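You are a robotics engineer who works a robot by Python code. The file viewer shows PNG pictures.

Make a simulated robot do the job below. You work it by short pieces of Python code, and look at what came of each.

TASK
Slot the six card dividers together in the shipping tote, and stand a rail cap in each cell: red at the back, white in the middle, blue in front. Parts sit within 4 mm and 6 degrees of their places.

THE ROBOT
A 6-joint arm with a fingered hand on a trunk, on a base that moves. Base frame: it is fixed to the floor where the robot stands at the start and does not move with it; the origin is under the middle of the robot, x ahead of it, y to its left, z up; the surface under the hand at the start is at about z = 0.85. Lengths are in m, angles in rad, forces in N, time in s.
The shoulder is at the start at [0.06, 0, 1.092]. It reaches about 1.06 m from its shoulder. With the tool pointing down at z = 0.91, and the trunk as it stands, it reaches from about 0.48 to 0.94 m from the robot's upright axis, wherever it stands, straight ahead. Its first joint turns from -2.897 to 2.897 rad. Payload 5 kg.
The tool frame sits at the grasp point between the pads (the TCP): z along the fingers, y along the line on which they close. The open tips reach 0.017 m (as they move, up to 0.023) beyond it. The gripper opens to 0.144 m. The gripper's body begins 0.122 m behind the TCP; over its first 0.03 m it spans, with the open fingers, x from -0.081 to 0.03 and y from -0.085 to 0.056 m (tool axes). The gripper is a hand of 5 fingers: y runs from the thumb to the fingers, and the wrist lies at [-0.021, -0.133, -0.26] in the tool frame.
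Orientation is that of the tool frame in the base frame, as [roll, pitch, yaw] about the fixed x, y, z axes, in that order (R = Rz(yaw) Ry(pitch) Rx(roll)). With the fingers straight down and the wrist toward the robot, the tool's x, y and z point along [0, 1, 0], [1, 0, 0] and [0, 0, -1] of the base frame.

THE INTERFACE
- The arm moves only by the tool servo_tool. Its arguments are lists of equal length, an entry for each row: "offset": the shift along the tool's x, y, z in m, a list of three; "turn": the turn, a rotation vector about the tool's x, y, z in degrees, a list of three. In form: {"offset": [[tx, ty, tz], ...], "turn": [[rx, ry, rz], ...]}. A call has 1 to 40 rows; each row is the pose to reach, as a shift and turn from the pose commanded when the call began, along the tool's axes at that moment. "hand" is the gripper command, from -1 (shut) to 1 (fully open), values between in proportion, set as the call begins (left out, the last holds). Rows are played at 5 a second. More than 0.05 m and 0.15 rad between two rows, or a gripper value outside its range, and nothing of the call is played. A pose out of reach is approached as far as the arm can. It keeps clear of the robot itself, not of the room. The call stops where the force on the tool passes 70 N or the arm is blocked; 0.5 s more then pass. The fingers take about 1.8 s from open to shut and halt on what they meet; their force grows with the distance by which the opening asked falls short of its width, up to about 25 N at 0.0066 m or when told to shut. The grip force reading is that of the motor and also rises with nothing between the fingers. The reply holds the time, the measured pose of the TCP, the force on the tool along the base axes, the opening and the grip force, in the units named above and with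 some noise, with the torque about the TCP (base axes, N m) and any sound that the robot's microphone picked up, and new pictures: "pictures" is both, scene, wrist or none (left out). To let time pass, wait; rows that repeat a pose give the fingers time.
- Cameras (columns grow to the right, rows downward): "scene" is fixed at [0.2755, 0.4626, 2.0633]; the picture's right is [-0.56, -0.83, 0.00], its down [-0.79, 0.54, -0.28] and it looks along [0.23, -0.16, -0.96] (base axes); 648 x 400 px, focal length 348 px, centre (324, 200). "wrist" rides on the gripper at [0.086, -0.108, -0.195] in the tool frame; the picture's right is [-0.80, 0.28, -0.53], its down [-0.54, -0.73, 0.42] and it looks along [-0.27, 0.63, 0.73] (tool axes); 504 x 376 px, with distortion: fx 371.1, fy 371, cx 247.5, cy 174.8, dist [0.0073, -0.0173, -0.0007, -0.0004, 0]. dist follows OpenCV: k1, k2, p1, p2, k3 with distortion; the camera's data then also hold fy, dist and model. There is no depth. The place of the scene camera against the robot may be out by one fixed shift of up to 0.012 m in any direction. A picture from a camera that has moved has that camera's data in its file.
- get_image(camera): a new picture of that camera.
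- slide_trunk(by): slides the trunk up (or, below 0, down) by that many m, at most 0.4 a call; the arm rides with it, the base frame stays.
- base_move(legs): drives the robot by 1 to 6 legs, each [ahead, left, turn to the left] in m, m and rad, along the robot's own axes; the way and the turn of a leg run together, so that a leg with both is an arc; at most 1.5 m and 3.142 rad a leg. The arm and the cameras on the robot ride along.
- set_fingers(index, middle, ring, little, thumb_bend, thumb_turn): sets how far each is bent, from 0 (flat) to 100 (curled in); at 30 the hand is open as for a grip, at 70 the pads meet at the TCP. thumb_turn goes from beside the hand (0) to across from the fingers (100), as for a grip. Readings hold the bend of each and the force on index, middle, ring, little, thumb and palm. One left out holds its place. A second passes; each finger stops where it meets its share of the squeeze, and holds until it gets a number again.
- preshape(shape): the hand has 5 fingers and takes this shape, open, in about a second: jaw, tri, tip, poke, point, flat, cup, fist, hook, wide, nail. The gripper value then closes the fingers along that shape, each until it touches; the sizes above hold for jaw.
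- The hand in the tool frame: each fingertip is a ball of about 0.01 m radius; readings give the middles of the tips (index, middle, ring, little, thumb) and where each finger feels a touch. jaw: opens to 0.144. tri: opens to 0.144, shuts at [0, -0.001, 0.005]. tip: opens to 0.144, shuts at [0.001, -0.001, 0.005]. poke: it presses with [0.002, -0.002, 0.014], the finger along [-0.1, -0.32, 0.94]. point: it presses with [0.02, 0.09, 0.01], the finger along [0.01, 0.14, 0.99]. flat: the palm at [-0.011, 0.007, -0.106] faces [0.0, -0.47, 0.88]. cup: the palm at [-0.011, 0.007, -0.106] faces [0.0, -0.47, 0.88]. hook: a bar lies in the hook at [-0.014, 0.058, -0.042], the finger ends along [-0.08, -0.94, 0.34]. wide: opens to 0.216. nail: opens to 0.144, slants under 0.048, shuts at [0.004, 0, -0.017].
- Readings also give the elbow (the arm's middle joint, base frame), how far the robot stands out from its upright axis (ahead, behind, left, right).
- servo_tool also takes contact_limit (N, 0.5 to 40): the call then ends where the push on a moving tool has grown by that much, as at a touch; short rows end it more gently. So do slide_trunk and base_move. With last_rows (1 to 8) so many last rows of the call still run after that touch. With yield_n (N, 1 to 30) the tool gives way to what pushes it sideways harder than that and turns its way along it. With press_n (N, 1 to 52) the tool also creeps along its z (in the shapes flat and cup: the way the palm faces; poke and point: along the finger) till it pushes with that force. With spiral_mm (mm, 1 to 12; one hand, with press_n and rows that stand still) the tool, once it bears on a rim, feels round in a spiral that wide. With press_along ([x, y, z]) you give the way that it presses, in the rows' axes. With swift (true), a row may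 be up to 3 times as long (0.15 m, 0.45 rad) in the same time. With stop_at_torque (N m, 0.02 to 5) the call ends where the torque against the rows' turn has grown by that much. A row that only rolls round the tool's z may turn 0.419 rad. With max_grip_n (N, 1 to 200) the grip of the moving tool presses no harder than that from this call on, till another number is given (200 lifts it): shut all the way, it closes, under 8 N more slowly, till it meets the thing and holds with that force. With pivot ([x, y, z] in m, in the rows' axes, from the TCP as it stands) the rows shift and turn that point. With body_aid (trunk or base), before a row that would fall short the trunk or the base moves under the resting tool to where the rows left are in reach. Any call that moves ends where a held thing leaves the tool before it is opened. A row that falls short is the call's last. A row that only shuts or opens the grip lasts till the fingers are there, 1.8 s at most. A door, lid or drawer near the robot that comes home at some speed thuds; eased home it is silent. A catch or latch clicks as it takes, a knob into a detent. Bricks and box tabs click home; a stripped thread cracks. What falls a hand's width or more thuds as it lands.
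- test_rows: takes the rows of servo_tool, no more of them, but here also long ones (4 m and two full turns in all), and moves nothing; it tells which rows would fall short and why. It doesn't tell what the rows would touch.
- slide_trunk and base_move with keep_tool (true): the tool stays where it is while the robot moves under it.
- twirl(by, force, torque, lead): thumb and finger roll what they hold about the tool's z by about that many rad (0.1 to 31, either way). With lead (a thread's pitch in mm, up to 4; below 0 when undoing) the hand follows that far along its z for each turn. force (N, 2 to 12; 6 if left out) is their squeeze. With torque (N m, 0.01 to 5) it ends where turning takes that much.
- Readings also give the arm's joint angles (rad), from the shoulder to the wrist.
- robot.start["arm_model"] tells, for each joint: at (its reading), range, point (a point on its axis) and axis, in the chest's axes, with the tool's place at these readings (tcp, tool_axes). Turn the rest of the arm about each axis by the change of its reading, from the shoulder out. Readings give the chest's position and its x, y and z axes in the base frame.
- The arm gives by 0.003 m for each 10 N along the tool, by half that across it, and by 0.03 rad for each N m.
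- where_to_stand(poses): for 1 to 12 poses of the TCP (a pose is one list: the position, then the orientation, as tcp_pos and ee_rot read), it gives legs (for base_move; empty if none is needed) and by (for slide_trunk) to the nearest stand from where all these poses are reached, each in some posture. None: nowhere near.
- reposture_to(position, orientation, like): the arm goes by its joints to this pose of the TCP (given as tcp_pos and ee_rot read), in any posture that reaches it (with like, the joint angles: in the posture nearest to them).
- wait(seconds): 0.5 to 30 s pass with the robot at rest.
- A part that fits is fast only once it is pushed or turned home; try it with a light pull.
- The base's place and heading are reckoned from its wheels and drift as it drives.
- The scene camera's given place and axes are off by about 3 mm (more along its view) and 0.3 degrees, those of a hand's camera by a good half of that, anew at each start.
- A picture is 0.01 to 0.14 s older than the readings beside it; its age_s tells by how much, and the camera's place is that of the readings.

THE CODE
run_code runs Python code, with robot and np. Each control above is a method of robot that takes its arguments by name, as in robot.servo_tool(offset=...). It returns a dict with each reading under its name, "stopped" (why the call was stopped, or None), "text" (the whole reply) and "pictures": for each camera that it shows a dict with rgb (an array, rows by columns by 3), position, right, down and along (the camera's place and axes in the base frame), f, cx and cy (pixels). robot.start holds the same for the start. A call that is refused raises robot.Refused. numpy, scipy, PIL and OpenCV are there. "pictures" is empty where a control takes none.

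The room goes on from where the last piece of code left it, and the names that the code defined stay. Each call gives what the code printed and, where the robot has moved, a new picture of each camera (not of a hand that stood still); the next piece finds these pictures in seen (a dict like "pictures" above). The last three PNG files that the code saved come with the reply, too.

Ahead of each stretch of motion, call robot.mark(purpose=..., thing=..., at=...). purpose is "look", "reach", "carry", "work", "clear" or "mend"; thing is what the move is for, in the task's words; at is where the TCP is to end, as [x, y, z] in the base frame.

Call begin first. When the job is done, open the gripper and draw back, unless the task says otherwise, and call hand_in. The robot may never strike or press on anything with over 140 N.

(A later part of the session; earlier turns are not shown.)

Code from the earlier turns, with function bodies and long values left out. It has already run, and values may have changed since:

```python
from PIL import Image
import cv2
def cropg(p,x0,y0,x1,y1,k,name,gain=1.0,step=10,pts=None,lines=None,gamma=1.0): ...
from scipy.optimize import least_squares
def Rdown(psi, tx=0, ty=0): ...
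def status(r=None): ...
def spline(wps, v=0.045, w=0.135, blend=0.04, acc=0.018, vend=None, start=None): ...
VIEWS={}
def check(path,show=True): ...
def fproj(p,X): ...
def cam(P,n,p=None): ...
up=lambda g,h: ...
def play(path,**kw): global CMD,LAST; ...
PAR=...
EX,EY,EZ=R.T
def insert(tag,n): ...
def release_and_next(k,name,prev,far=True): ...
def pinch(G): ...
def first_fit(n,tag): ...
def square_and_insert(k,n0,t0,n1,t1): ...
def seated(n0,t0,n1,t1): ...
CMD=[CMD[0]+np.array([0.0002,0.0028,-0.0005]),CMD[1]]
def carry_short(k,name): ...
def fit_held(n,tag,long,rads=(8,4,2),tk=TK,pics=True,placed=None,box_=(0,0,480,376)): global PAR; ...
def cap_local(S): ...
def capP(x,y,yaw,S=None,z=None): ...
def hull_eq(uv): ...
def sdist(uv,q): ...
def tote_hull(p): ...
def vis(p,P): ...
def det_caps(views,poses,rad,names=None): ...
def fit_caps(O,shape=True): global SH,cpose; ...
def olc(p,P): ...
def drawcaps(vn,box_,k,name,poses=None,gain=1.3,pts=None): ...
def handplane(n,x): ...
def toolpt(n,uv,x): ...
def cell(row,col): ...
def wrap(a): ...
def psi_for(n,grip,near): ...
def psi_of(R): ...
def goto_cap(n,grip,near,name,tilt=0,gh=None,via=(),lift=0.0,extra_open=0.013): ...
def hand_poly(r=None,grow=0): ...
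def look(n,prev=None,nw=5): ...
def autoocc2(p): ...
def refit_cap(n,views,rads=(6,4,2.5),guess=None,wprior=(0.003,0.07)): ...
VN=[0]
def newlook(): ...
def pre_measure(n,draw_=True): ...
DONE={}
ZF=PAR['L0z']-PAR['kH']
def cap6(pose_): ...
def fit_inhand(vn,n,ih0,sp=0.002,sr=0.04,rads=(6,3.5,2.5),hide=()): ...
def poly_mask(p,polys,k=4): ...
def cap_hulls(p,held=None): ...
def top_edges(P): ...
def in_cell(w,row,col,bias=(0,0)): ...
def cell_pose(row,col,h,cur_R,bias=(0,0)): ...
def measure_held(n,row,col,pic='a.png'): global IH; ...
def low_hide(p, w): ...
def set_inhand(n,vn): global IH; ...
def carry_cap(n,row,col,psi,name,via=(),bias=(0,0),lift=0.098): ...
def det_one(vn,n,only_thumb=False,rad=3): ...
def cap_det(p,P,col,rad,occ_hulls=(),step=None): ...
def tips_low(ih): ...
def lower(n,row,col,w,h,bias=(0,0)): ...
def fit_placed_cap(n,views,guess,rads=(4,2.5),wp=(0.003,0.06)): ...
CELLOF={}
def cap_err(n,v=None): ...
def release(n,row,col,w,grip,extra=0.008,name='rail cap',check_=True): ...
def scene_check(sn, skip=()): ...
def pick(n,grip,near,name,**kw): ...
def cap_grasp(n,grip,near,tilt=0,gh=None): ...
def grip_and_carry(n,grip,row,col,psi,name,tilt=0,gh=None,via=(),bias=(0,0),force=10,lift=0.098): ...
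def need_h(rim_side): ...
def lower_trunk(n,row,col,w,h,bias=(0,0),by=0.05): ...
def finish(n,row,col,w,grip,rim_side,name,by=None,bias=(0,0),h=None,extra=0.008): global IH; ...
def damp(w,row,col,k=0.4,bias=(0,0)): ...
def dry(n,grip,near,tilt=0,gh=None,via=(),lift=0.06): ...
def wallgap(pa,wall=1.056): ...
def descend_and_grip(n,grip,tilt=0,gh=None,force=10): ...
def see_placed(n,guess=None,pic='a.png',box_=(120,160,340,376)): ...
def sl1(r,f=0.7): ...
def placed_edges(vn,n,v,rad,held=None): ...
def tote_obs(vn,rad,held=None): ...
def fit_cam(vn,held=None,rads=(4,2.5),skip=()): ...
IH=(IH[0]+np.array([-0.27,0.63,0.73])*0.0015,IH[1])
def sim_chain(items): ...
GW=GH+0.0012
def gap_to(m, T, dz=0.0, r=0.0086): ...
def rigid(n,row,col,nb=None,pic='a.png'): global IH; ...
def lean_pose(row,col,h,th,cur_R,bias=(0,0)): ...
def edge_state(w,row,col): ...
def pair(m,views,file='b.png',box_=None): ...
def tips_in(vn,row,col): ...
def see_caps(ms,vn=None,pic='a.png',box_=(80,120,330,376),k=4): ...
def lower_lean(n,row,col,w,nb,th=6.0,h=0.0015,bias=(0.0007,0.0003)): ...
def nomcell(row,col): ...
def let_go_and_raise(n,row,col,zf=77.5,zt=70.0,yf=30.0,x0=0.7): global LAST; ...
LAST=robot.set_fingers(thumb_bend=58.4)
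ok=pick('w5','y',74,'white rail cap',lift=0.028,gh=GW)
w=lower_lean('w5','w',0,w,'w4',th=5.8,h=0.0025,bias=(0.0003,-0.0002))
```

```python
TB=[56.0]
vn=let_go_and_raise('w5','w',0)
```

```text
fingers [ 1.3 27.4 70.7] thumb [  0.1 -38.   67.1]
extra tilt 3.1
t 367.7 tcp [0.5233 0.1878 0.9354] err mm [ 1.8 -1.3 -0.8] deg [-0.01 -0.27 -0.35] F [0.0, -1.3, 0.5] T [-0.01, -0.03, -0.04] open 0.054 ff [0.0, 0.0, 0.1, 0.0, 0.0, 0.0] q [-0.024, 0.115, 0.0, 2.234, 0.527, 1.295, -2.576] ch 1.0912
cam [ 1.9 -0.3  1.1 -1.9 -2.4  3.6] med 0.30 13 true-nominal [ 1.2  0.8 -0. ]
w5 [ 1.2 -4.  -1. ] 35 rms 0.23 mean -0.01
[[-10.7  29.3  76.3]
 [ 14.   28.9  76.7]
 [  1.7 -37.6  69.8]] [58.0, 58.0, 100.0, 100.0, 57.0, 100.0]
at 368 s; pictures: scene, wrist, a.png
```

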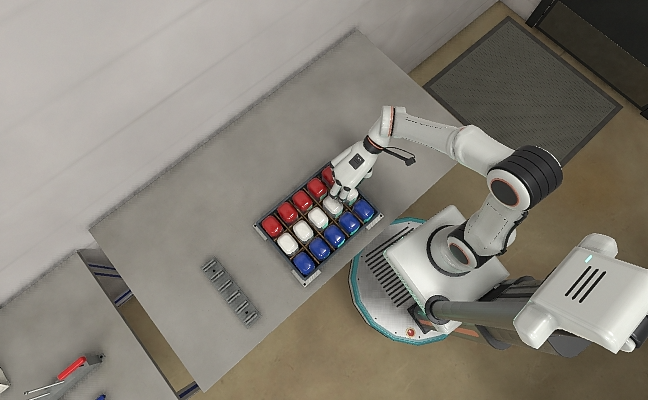

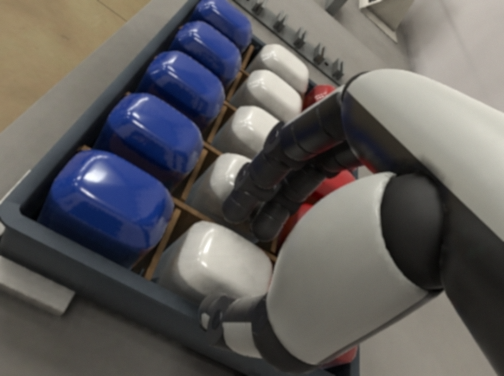

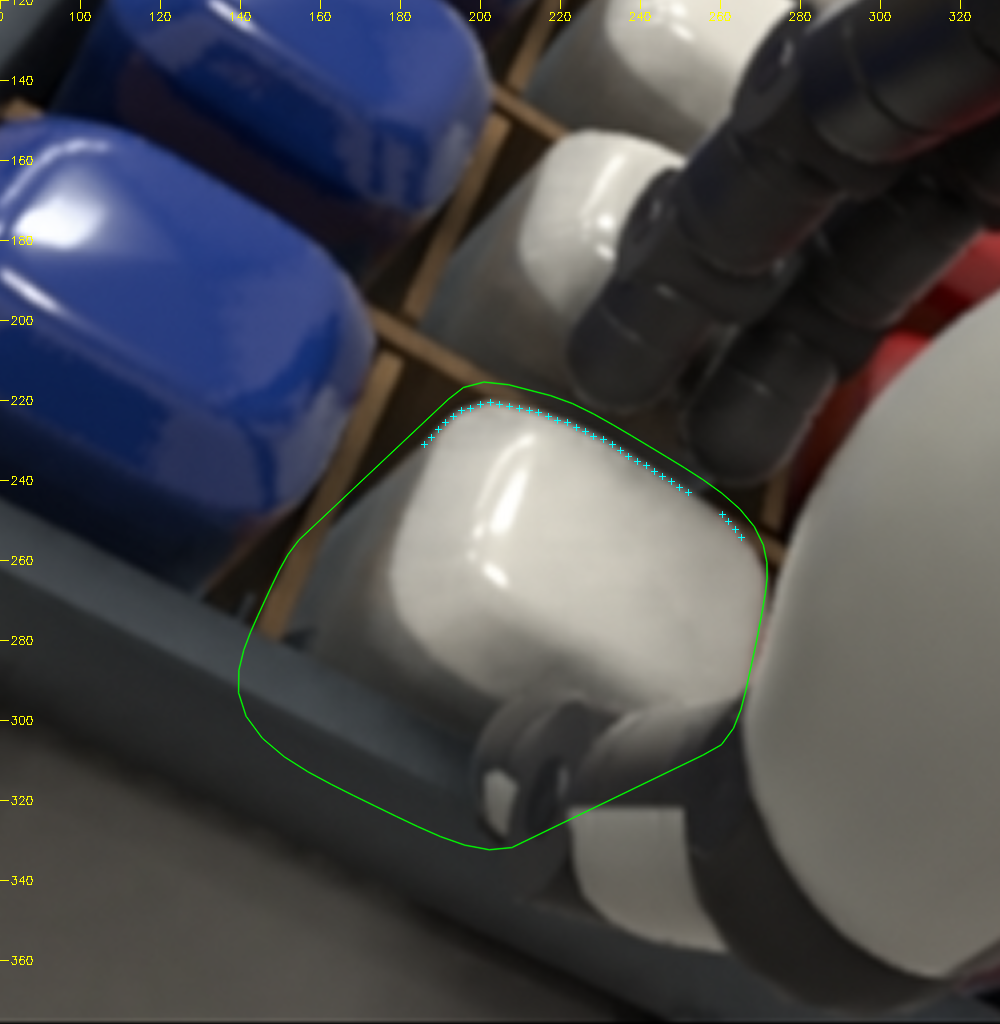

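```python
LAST=robot.set_fingers(thumb_bend=58.8); status()
DONE['w5']=DONE['w5']+np.r_[0.004*EY[:2],0]
vn=see_caps(['w5']); print(tips_in(vn,'w',0),LAST['bend'])
```

```text
t 368.6 tcp [0.5234 0.1875 0.9357] err mm [ 1.9 -1.6 -0.5] deg [ 0.08 -0.08 -0.23] F [0.7, -0.5, 0.1] T [-0.03, 0.0, 0.01] open 0.0503 ff [0.1, 0.0, 0.1, 0.0, 0.1, 0.0] q [-0.024, 0.115, 0.0, 2.232, 0.524, 1.297, -2.574] ch 1.0912
cam [ 2.  -1.1  1.5 -3.9 -1.5  4.2] med 0.27 14 true-nominal [1.4 1.4 0.1]
w5 [ 1.4 -1.5 -1.7] 18 rms 0.22 mean -0.00
[[-10.8  29.   76.6]
 [ 13.9  28.7  77. ]
 [  1.4 -34.2  70.2]] [58.0, 58.0, 100.0, 100.0, 58.0, 100.0]
at 369 s; pictures: scene, wrist, a.png
```

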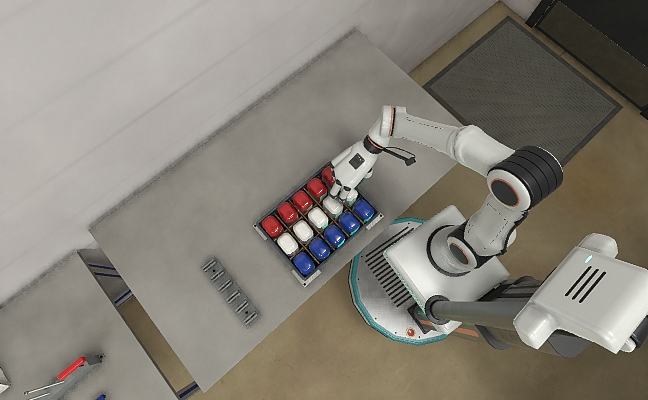

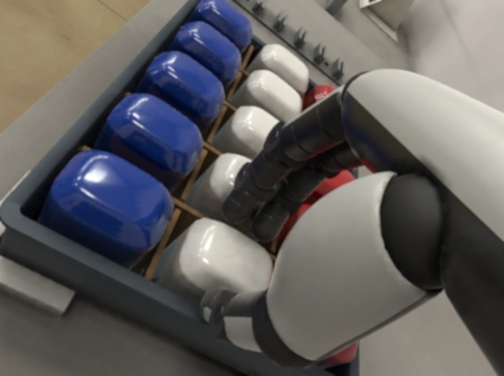

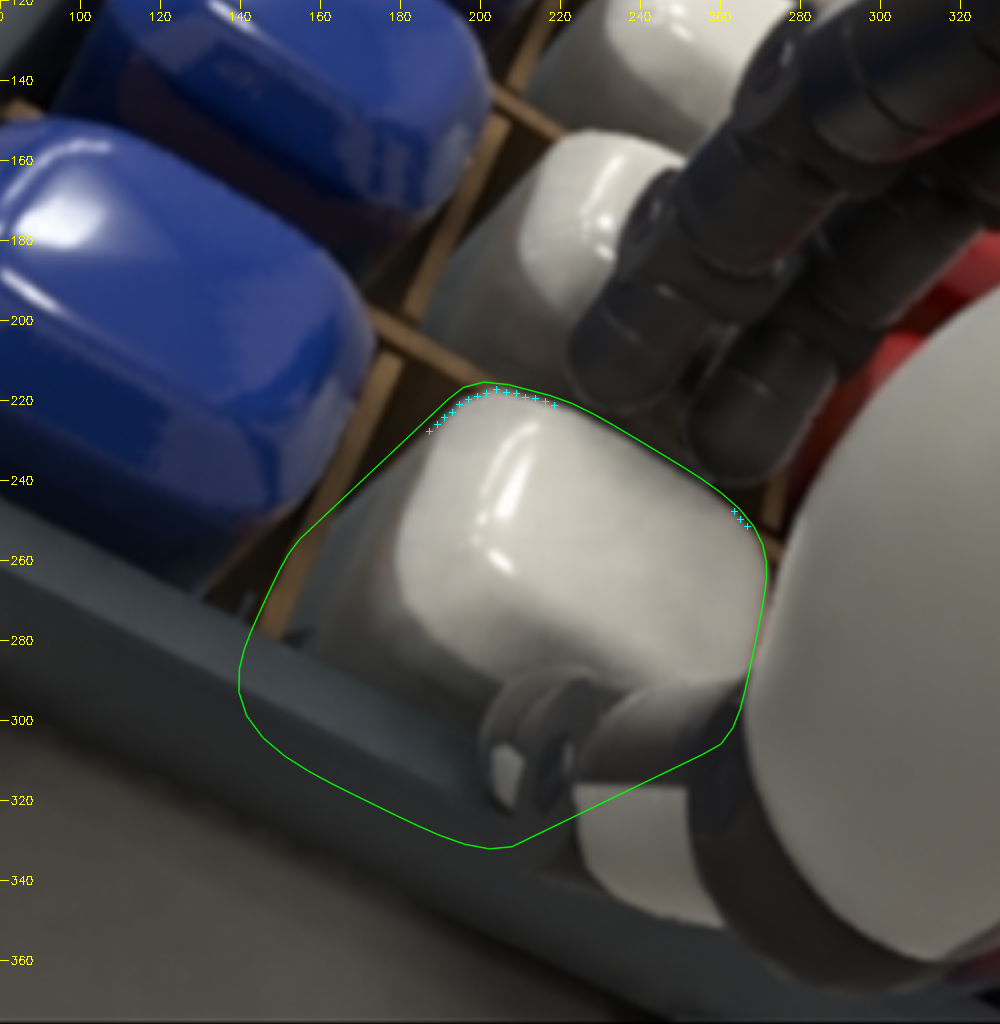

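```python
since={'b3':19,'b1':19,'b4':19,'r3':24,'r1':29,'r2':34,'r4':48,'b5':53,'r5':58,'b2':64,'w3':78,'w2':78,'w1':84,'w4':92,'w5':VN[0]}
print(VN[0])
heldq={}
for k in range(19,VN[0]+1):
    vn='q%d'%k
    if vn not in VIEWS: continue
    r_=VIEWS[vn]['r']; print(k,np.round(r_['tcp_pos'],2).tolist(),round(psi_of(VIEWS[vn]['cmd'][1])),'g' if r_['gripper_force']>3 else '-',end=' | ')
cv2.setNumThreads(4)
p=cam(PAR,'q94_s'); cropg(p,245,150,395,295,7,'a.png',gain=1.25,step=10)
```

```text
99
19 [0.47, -0.2, 0.95] 28 - | 20 [0.47, -0.2, 0.92] 28 g | 21 [0.61, 0.2, 0.99] 7 g | 22 [0.6, 0.2, 0.93] 7 g | 23 [0.6, 0.2, 0.93] 7 g | 24 [0.6, 0.2, 0.93] 7 - | 25 [0.78, 0.08, 0.95] 66 - | 26 [0.77, 0.07, 0.92] 65 g | 27 [0.6, 0.27, 0.98] 8 g | 28 [0.6, 0.27, 0.93] 8 g | 29 [0.6, 0.27, 0.93] 8 - | 30 [0.68, -0.1, 0.95] -40 - | 31 [0.68, -0.1, 0.92] -40 g | 32 [0.59, 0.33, 0.99] 7 g | 33 [0.59, 0.34, 0.93] 7 g | 34 [0.59, 0.34, 0.93] 7 - | 35 [0.99, 0.1, 0.95] -85 - | 36 [0.99, 0.1, 0.92] -85 g | 37 [0.49, 0.45, 0.98] 7 g | 38 [0.49, 0.46, 0.93] 6 g | 39 [0.49, 0.46, 0.93] 6 - | 40 [0.49, 0.46, 0.93] 6 g | 41 [0.49, 0.45, 0.93] 6 g | 42 [0.49, 0.46, 0.93] 6 g | 43 [0.49, 0.46, 0.93] 6 - | 44 [0.88, -0.17, 0.95] -20 - | 45 [0.88, -0.17, 0.92] -22 g | 46 [0.57, 0.46, 0.99] -83 g | 47 [0.57, 0.47, 0.93] -82 g | 48 [0.57, 0.47, 0.93] -82 - | 49 [1.0, -0.21, 0.95] -28 - | 50 [1.0, -0.21, 0.92] -29 g | 51 [0.41, 0.44, 0.98] -83 g | 52 [0.41, 0.45, 0.93] -83 g | 53 [0.41, 0.45, 0.93] -83 - | 54 [1.0, -0.05, 0.95] -41 - | 55 [1.0, -0.05, 0.92] -42 g | 56 [0.58, 0.4, 0.99] 7 g | 57 [0.58, 0.4, 0.93] 8 g | 58 [0.58, 0.4, 0.93] 8 - | 59 [0.87, 0.29, 0.95] -8 - | 60 [0.87, 0.29, 0.92] -6 g | 61 [0.42, 0.38, 0.99] 7 g | 62 [0.42, 0.38, 0.93] 7 g | 63 [0.42, 0.38, 0.93] 7 g | 64 [0.42, 0.38, 0.93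] 7 - | 65 [0.89, 0.08, 0.96] -19 - | 66 [0.89, 0.08, 0.92] -22 g | 67 [0.5, 0.39, 0.99] 97 g | 68 [0.49, 0.39, 0.94] 98 g | 69 [0.49, 0.39, 0.94] 98 g | 70 [0.49, 0.38, 0.93] 98 g | 71 [0.49, 0.38, 0.93] 98 g | 72 [0.49, 0.38, 0.93] 98 - | 73 [0.49, 0.42, 0.96] 97 - | 74 [0.49, 0.42, 0.93] 97 - | 75 [0.49, 0.42, 0.93] 97 - | 76 [0.49, 0.42, 0.93] 97 - | 77 [0.49, 0.42, 0.93] 97 - | 78 [0.49, 0.42, 0.96] 97 - | 79 [0.75, 0.21, 0.96] 131 - | 80 [0.75, 0.2, 0.92] 128 g | 81 [0.51, 0.32, 0.99] 96 g | 82 [0.51, 0.32, 0.93] 97 g | 83 [0.5, 0.32, 0.94] 97 - | 84 [0.5, 0.32, 0.94] 97 - | 85 [0.5, 0.32, 0.96] 97 - | 86 [0.75, -0.19, 0.95] 77 - | 87 [0.75, -0.19, 0.92] 76 g | 88 [0.51, 0.26, 0.99] 96 g | 89 [0.51, 0.25, 0.93] 97 g | 90 [0.51, 0.25, 0.94] 97 - | 91 [0.51, 0.25, 0.94] 97 - | 92 [0.51, 0.25, 0.94] 97 - | 93 [0.51, 0.25, 0.96] 97 - | 94 [0.6, -0.27, 0.96] 74 - | 95 [0.6, -0.27, 0.92] 72 g | 96 [0.52, 0.19, 0.99] 96 g | 97 [0.52, 0.19, 0.93] 97 g | 98 [0.52, 0.19, 0.94] 97 - | 99 [0.52, 0.19, 0.94] 97 - |
at 369 s; pictures: a.png
```

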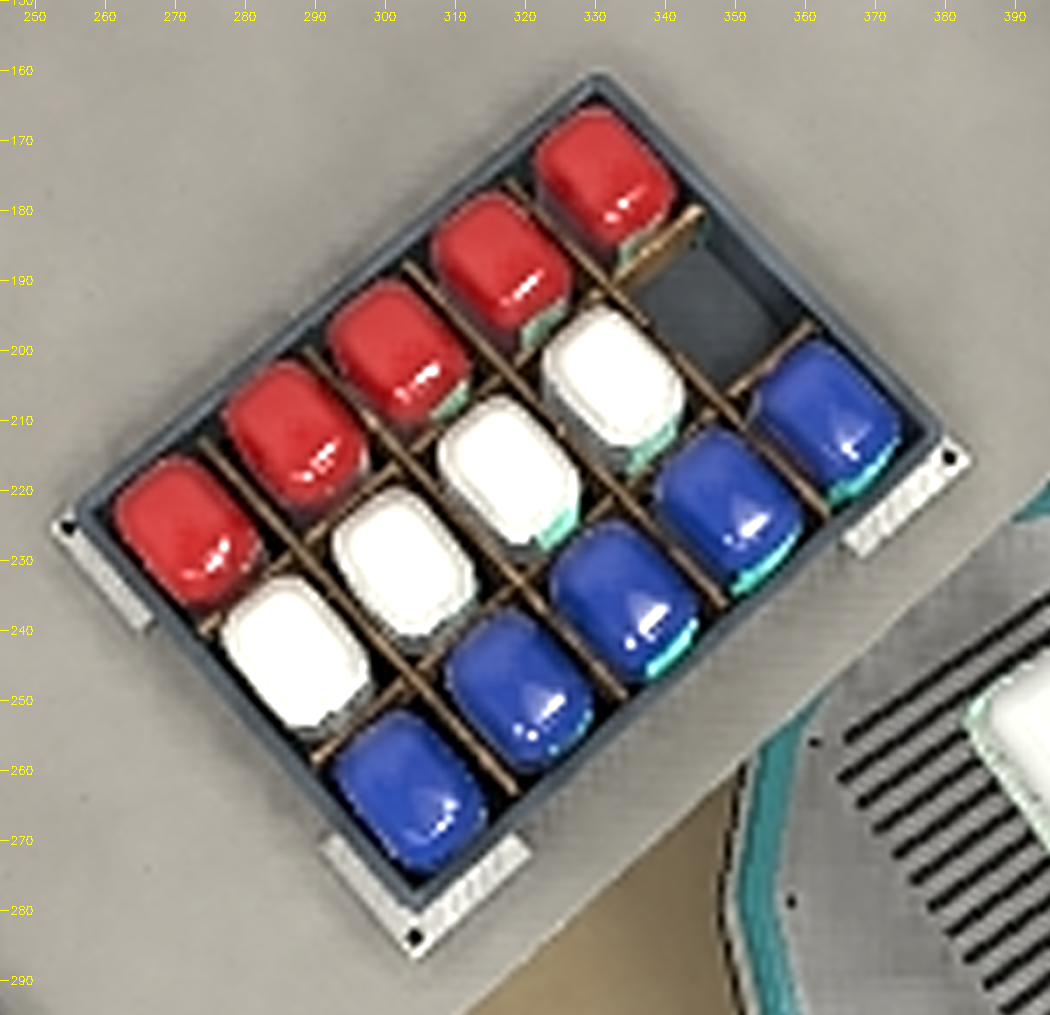

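```python
HELDV={21:'r3',22:'r3',23:'r3',27:'r1',28:'r1',32:'r2',33:'r2',37:'w3',38:'w3',46:'r4',47:'r4',51:'b5',52:'b5',56:'r5',57:'r5',61:'b2',62:'b2',63:'b2',67:'w2',68:'w2',69:'w2',70:'w2',71:'w2',81:'w1',82:'w1',88:'w4',89:'w4',96:'w5',97:'w5'}
HPOLY=np.array([[145,270],[160,235],[212,200],[235,200],[290,235],[290,320],[215,335],[160,315]],float)
DONE0={k:v.copy() for k,v in DONE.items()}
def edges_at(k,m,v,rad):
    global DONE
    vn='q%d'%k; keep=DONE; DONE={a:b for a,b in DONE0.items() if since[a]<=k or (a in('w3','w2','w1','w4') and k>={'w3':39,'w2':72,'w1':83,'w4':90}[a])}; DONE[m]=v
    e=placed_edges(vn,m,v,rad); DONE=keep
    if k in HELDV and len(e): e=e[sdist(HPOLY,e)>2]
    return e
def fitv(ks,m,off=True):
    v=np.r_[DONE0[m],0]; v0=v.copy()
    for rad in (5,3):
        O=[(cam(PAR,'q%d'%k),edges_at(k,m,v[:3],rad)) for k in ks]; O=[o for o in O if len(o[1])>10]
        if not O: return None
        F=lambda v:np.concatenate([(v-v0)/[0.006,0.006,0.15,1.0]]+[sl1((sdist(fproj(p,capP(*v[:3],z=ZF)),e)-v[3])/0.6*np.sqrt(min(1,20/len(e)))) for p,e in O])
        r=least_squares(F,v,x_scale=[.001,.001,.03,0.5]); v=r.x
    sd_=np.sqrt(np.diag(np.linalg.inv(r.jac.T@r.jac)))
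    return v,sum(len(o[1]) for o in O),sd_
groups={'psi7 back':[24,29,34,56,57,58],'psi7 front':[61,62,63,64],'-83':[46,47,48,51,52,53],'97':[67,68,72,73,78,81,85,88,93,96,97,99],'131':[79,80]}
for m in DONE0:
    s=m+str(CELLOF[m])+': '; allk=[]
    for gname,ks in groups.items():
        ks=[k for k in ks if k>=since[m]]; allk+=ks
        f=fitv(ks,m) if ks else None
        if f and f[1]>40: s+=' | %s %s o%.1f n%d'%(gname,cap_err(m,f[0][:3]),f[0][3],f[1])
    f=fitv(allk,m)
    if f: s+='\n     ALL %s o%.1f n%d sd yaw %.1f'%(cap_err(m,f[0][:3]),f[0][3],f[1],np.degrees(f[2][2]))
    print(s)
```

```text
b3('b', 0):  | psi7 front [  0.4   1.6 -11.6] o0.8 n79 | -83 [ 0.1 -1.3  2.2] o0.2 n121 | 97 [1.1 0.  0.1] o1.4 n395
     ALL [1.  0.2 0.1] o1.1 n600 sd yaw 0.3
b1('b', 2):  | -83 [-0.2 -2.1  0.8] o0.1 n67 | 97 [ 0.8 -0.7 -0.8] o1.3 n816
     ALL [ 0.8 -0.6 -0.6] o1.1 n888 sd yaw 0.2
b4('b', 1):  | psi7 front [ 0.3 -4.  -2. ] o-0.2 n71 | -83 [ 0.9 -2.5 -1.4] o-0.1 n64 | 97 [ 1.3 -1.4 -1. ] o1.3 n522
     ALL [ 1.2 -1.5 -1.2] o1.3 n653 sd yaw 0.3
r3('r', 0):  | psi7 back [ 0.6 -0.5 -2.2] o0.3 n116 | -83 [ 0.8 -1.7  2.4] o0.3 n118 | 131 [ 0.5 -1.3 -1.2] o0.7 n125
     ALL [ 0.7 -1.  -1.4] o0.5 n384 sd yaw 0.4
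r1('r', 1):  | psi7 back [-1.6  0.6 -2.8] o2.3 n68 | -83 [ 0.4 -0.7  1.5] o0.6 n86 | 131 [ 0.4 -0.1 -1.4] o0.7 n107
     ALL [ 0.3 -0.5 -0.1] o0.9 n272 sd yaw 0.5
r2('r', 2):  | psi7 back [-1.6  1.9 -0.7] o1.1 n42 | -83 [-1.   0.6 -0.5] o0.7 n148 | 131 [-1.8  1.9 -3.2] o0.3 n79
     ALL [-1.1  0.9 -0. ] o0.8 n274 sd yaw 0.4
w3('w', 4):  | 97 [ 1.9 -0.2 -1. ] o0.5 n264
     ALL [ 1.8 -0.2 -1.6] o0.4 n278 sd yaw 0.6
r4('r', 4):  | psi7 back [-0.7  1.1  0.5] o1.2 n247 | psi7 front [-1.1  1.1  0.4] o0.8 n229 | -83 [-0.5  0.4 -0.2] o0.8 n133 | 131 [-2.2  2.5 -6.1] o0.4 n71
     ALL [-0.9  0.9  0.5] o1.0 n689 sd yaw 0.2
b5('b', 4):  | psi7 front [-2.5  1.1  0.4] o0.8 n323 | 97 [-1.3  0.9 -0.9] o1.1 n646
     ALL [-1.5  1.  -0.1] o1.0 n995 sd yaw 0.2
r5('r', 3):  | psi7 front [ 1.3 -1.5  0.1] o0.5 n104 | 131 [ 0.2 -0.6 -2.9] o0.2 n66
     ALL [ 1.  -1.8  0.2] o0.8 n227 sd yaw 0.8
b2('b', 3):  | 97 [ 1.3 -1.3 -0.8] o1.1 n825
     ALL [ 1.3 -1.3 -0.8] o1.1 n855 sd yaw 0.3
w2('w', 3):  | 97 [-0.1  0.6 -3.8] o0.6 n198
     ALL [-0.2  0.6 -4.3] o0.5 n209 sd yaw 0.5
w1('w', 2):  | 97 [ 1.   0.4 -1.9] o0.7 n148
     ALL [ 1.   0.4 -1.9] o0.7 n148 sd yaw 0.6
w4('w', 1):  | 97 [ 1.3 -1.2 -0.9] o0.9 n95
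     ALL [ 1.3 -1.2 -0.9] o0.9 n95 sd yaw 0.6
w5('w', 0): 
     ALL [ 1.5 -1.5 -1.8] o0.0 n18 sd yaw 1.1
at 369 s; pictures: none, as the robot has not moved
```

```python
END=(np.array([0.63,0.09,1.10]),Rdown(97.4))
robot.mark(purpose='clear',thing='shipping tote',at=END[0].tolist())
play([(CMD[0]+[0,0,0.010],CMD[1]),(CMD[0]+[0,0,0.028],CMD[1])]); status()
vn=see_caps(['w5','w4'],pic='b.png')
pa=spline([up(CMD,0.05),END],blend=0.06,acc=0.018,vend=0.012)
if check(pa): play(pa,hand=1.0); status()
vn=newlook(); fit_cam(vn,rads=(6,4,2.5)); p=cam(PAR,vn)
cropg(p,0,0,330,280,3.5,'a.png',gain=1.3,step=20)
scene_check(vn+'_s')
p=cam(PAR,vn+'_s'); cropg(p,245,150,395,295,7,'c.png',gain=1.1,step=10,lines=[olc(p,capP(*nomcell(*CELLOF[m]),z=ZF)) for m in DONE])
```

```text
t 369.5 tcp [0.5219 0.187  0.9628] err mm [ 0.4 -2.1 -1.4] deg [-0.19 -0.18 -0.35] F [-1.0, -0.7, 0.0] T [-0.04, 0.04, 0.0] open 0.0502 ff [0.1, 0.0, 0.0, 0.1, 0.0, 0.0] q [-0.024, 0.058, 0.0, 2.217, 0.478, 1.353, -2.532] ch 1.0912
cam [ 1.6 -1.1  1.3 -0.7 -0.8  2.4] med 0.30 15 true-nominal [0.9 1.8 0.4]
w5 [ 1.4 -1.5 -2.3] 45 rms 0.32 mean 0.04
w4 [ 0.6 -0.9 -1.7] 17 rms 0.27 mean 0.12
rows 7 ok | min [-0.03 -0.    1.67  0.06  1.39 -2.51] max [ 0.11  0.18  2.2   0.45  1.81 -2.46  0.  ] step [0.04 0.05 0.13 0.09 0.09 0.04]
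t 371.8 tcp [0.6294 0.0887 1.0992] err mm [-0.6 -1.3 -0.8] deg [-0.13 -0.19 -0.09] F [0.2, 0.7, 0.6] T [0.0, 0.0, 0.06] open 0.1387 ff [0.1, 0.1, 0.0, 0.0, 0.0, 0.1] q [0.117, 0.171, 0.0, 1.67, 0.061, 1.805, -2.494] ch 1.0912
doubt: [] | placed by scene:  b3[-0.4  0.6  0.3] b1[-0.6 -0.9  2. ] b4[-0.4 -1.6  2.8] r3[ 0.6 -0.5  0.6] r1[0.3 0.8 2.9] r2[-1.4  1.5  0.8] w3[0.5 0.  0.4] r4[-1.3  0.9  4.6] b5[-1.4  0.1  4. ] r5[ 0.9 -1.1  2.7] b2[ 0.4 -2.7  2.1] w2[-1.6  1.  -2.4] w1[-0.2  0.7 -0.9] w4[ 0.5 -0.3  1. ] w5[ 0.8 -1.5 -1.5]
at 372 s; pictures: scene, wrist, b.png, a.png, c.png
```

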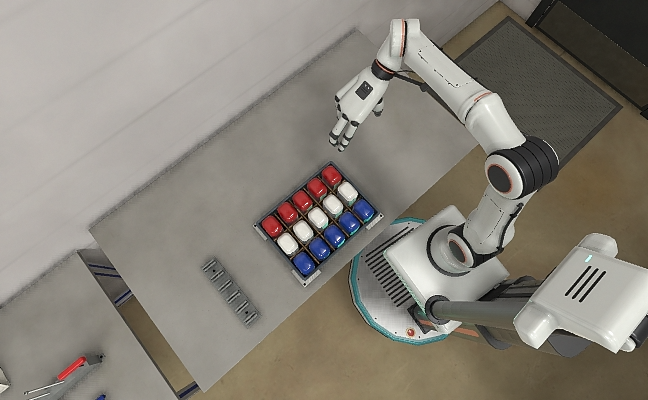

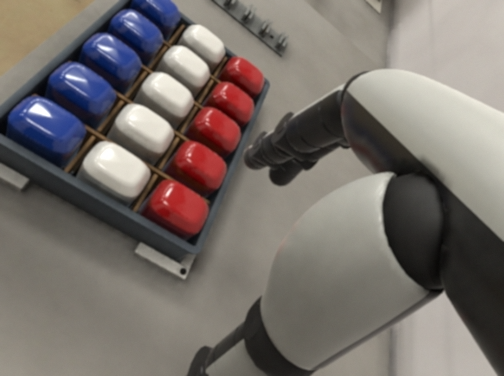

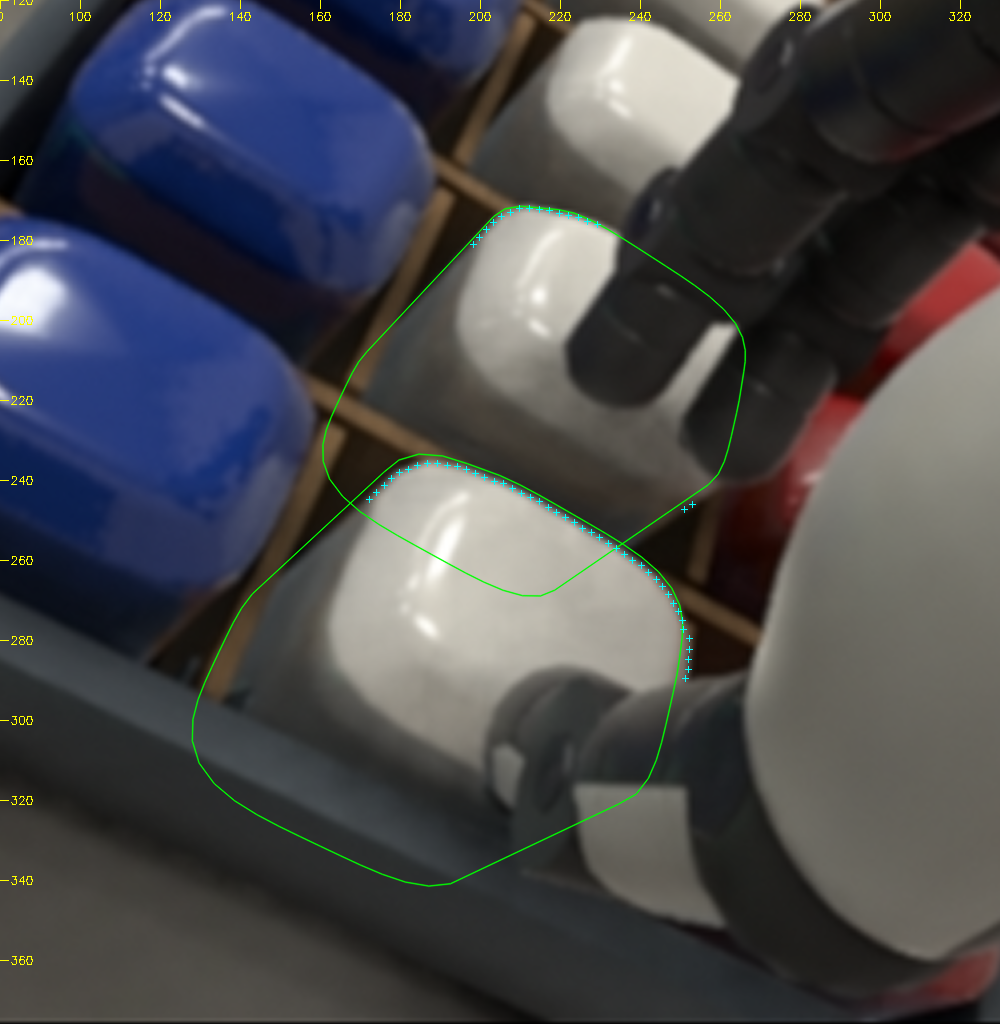

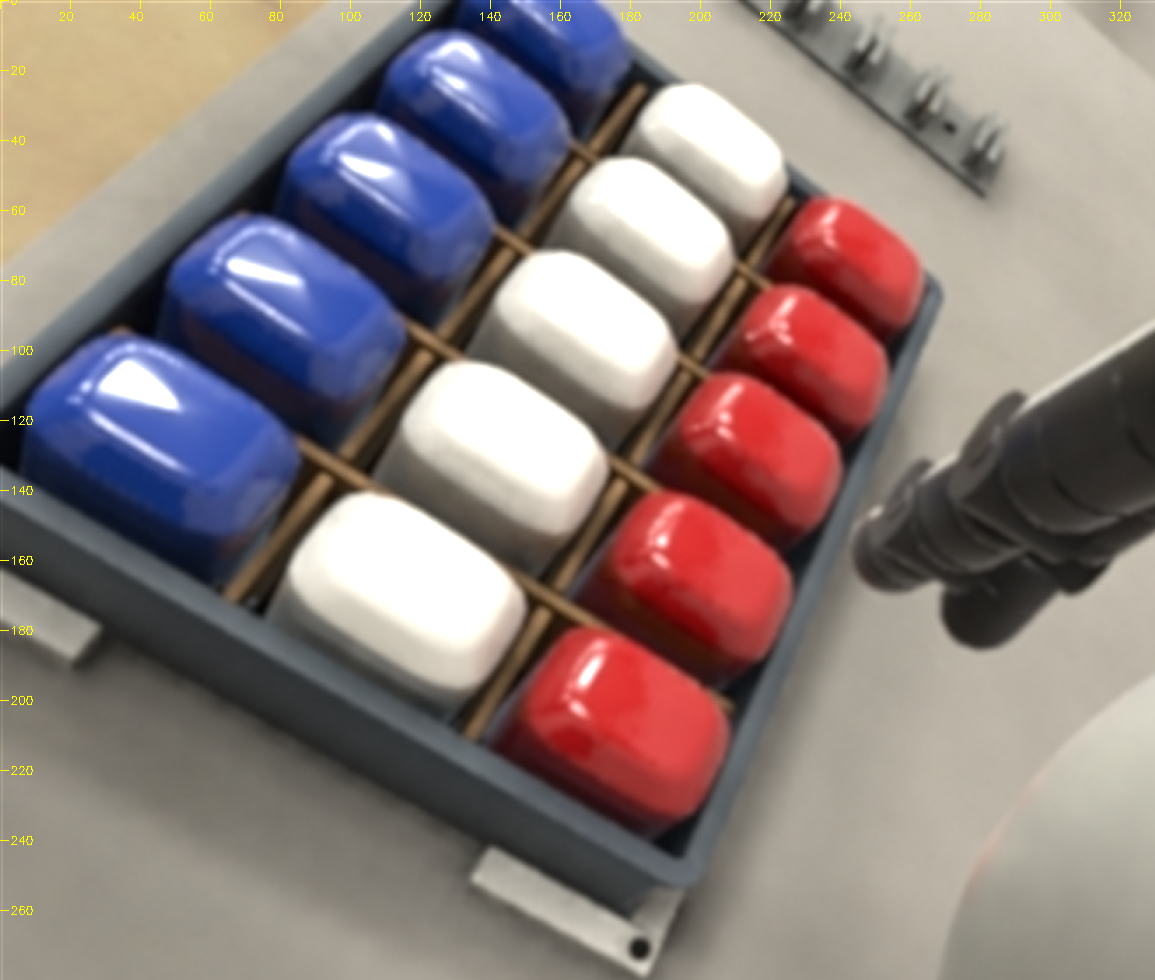

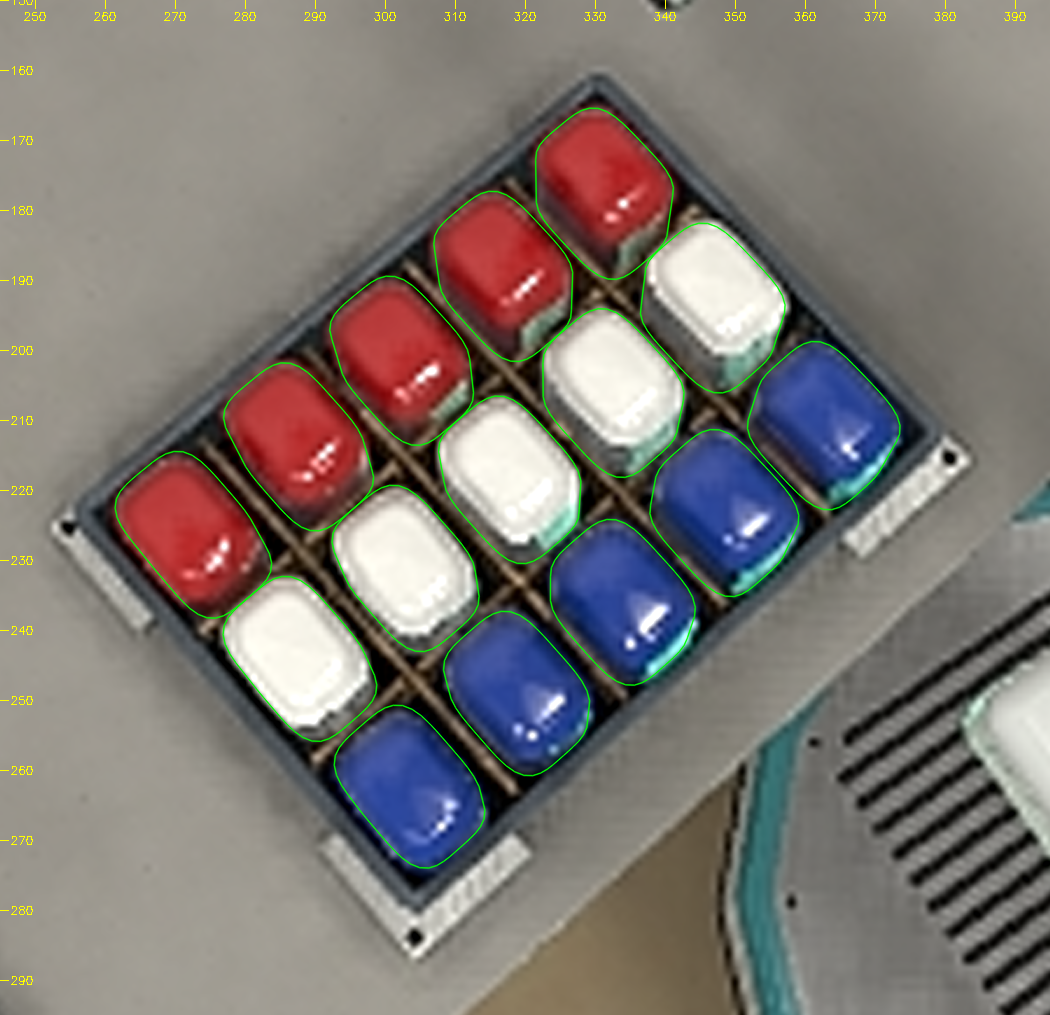

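```python
vn='q%d'%VN[0]; X,e,nn,wt,O=tote_obs(vn,3); p=cam(PAR,vn); E=top_edges(PAR)
for _,k,t,ee,n_ in O:
    Xk=E[k][0]+t[:,None]*(E[k][1]-E[k][0]); print(k,len(t),round(float(np.median(np.sum((fproj(p,Xk)-ee)*n_,1))),1),end=' | ')
L=[]
for k,(a,b,o,kd,s) in E.items():
    if '/' in k: L.append(fproj(p,a+np.linspace(0,1,20)[:,None]*(b-a)))
cropg(p,0,0,290,270,4,'a.png',gain=1.4,step=20,lines=L)
a=np.array(robot.start['pictures']['scene']['rgb']); b=np.clip(VIEWS[vn+'_s']['rgbf'],0,255).astype(np.uint8)
Image.fromarray(np.vstack([a,b])).resize((1296,1600),Image.LANCZOS).save('b.png')
```

```text
bi 43 0.1 | fi 29 0.1 | li 3 0.4 | ri 6 -0.0 | bo 48 0.2 | fo 49 0.3 | lo 9 0.1 | ro 7 -0.4 | L0/0/-1 12 0.6 | L0/1/-1 12 0.5 | L0/2/-1 7 0.4 | L0/3/-1 9 0.3 | L1/0/-1 4 -0.7 | L1/0/1 10 0.6 | L1/1/1 9 0.5 | L1/2/1 6 0.4 | L1/3/1 4 0.3 | L1/4/1 7 0.1 |
at 372 s; pictures: a.png, b.png
```

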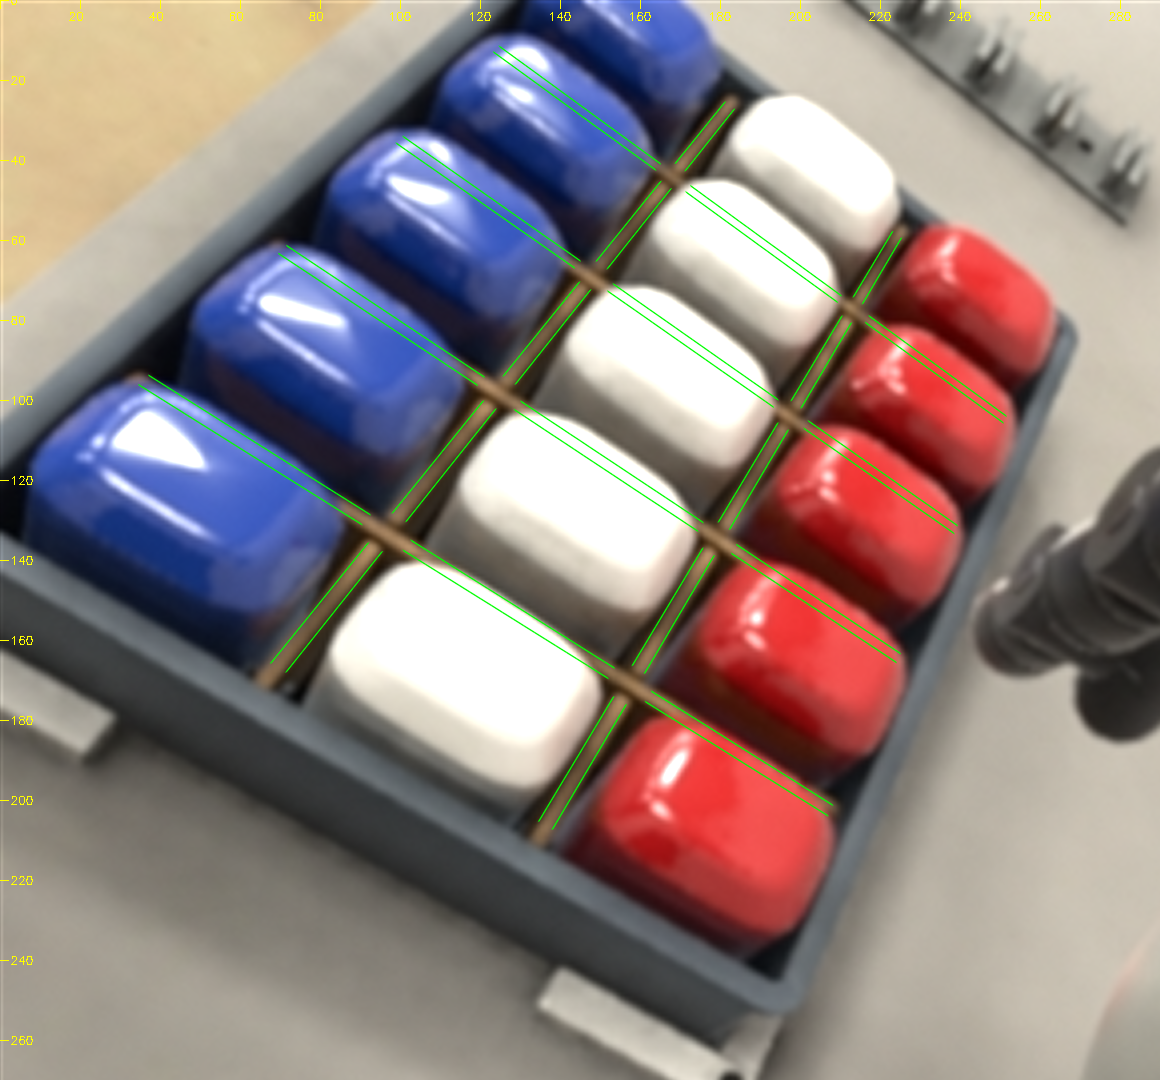

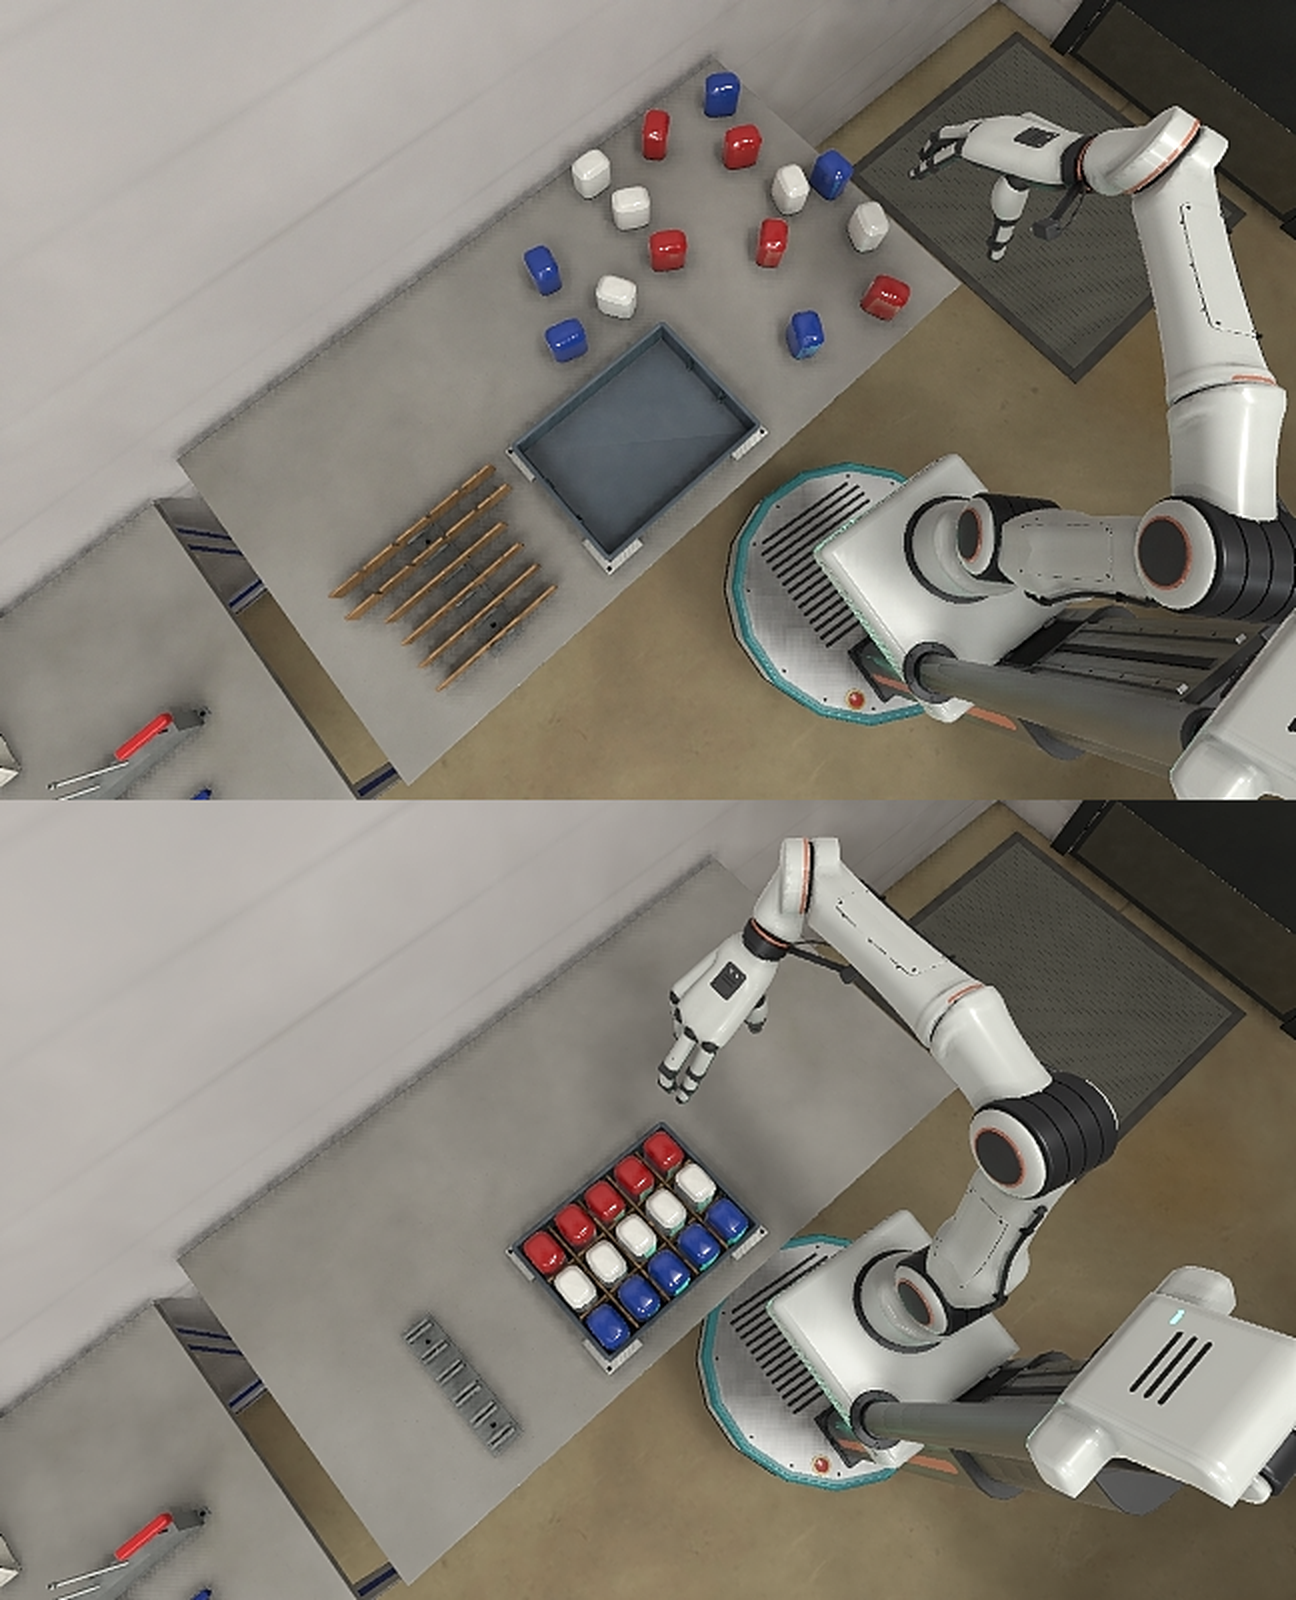

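Request:
hand_in()

```text
Handed in.
```

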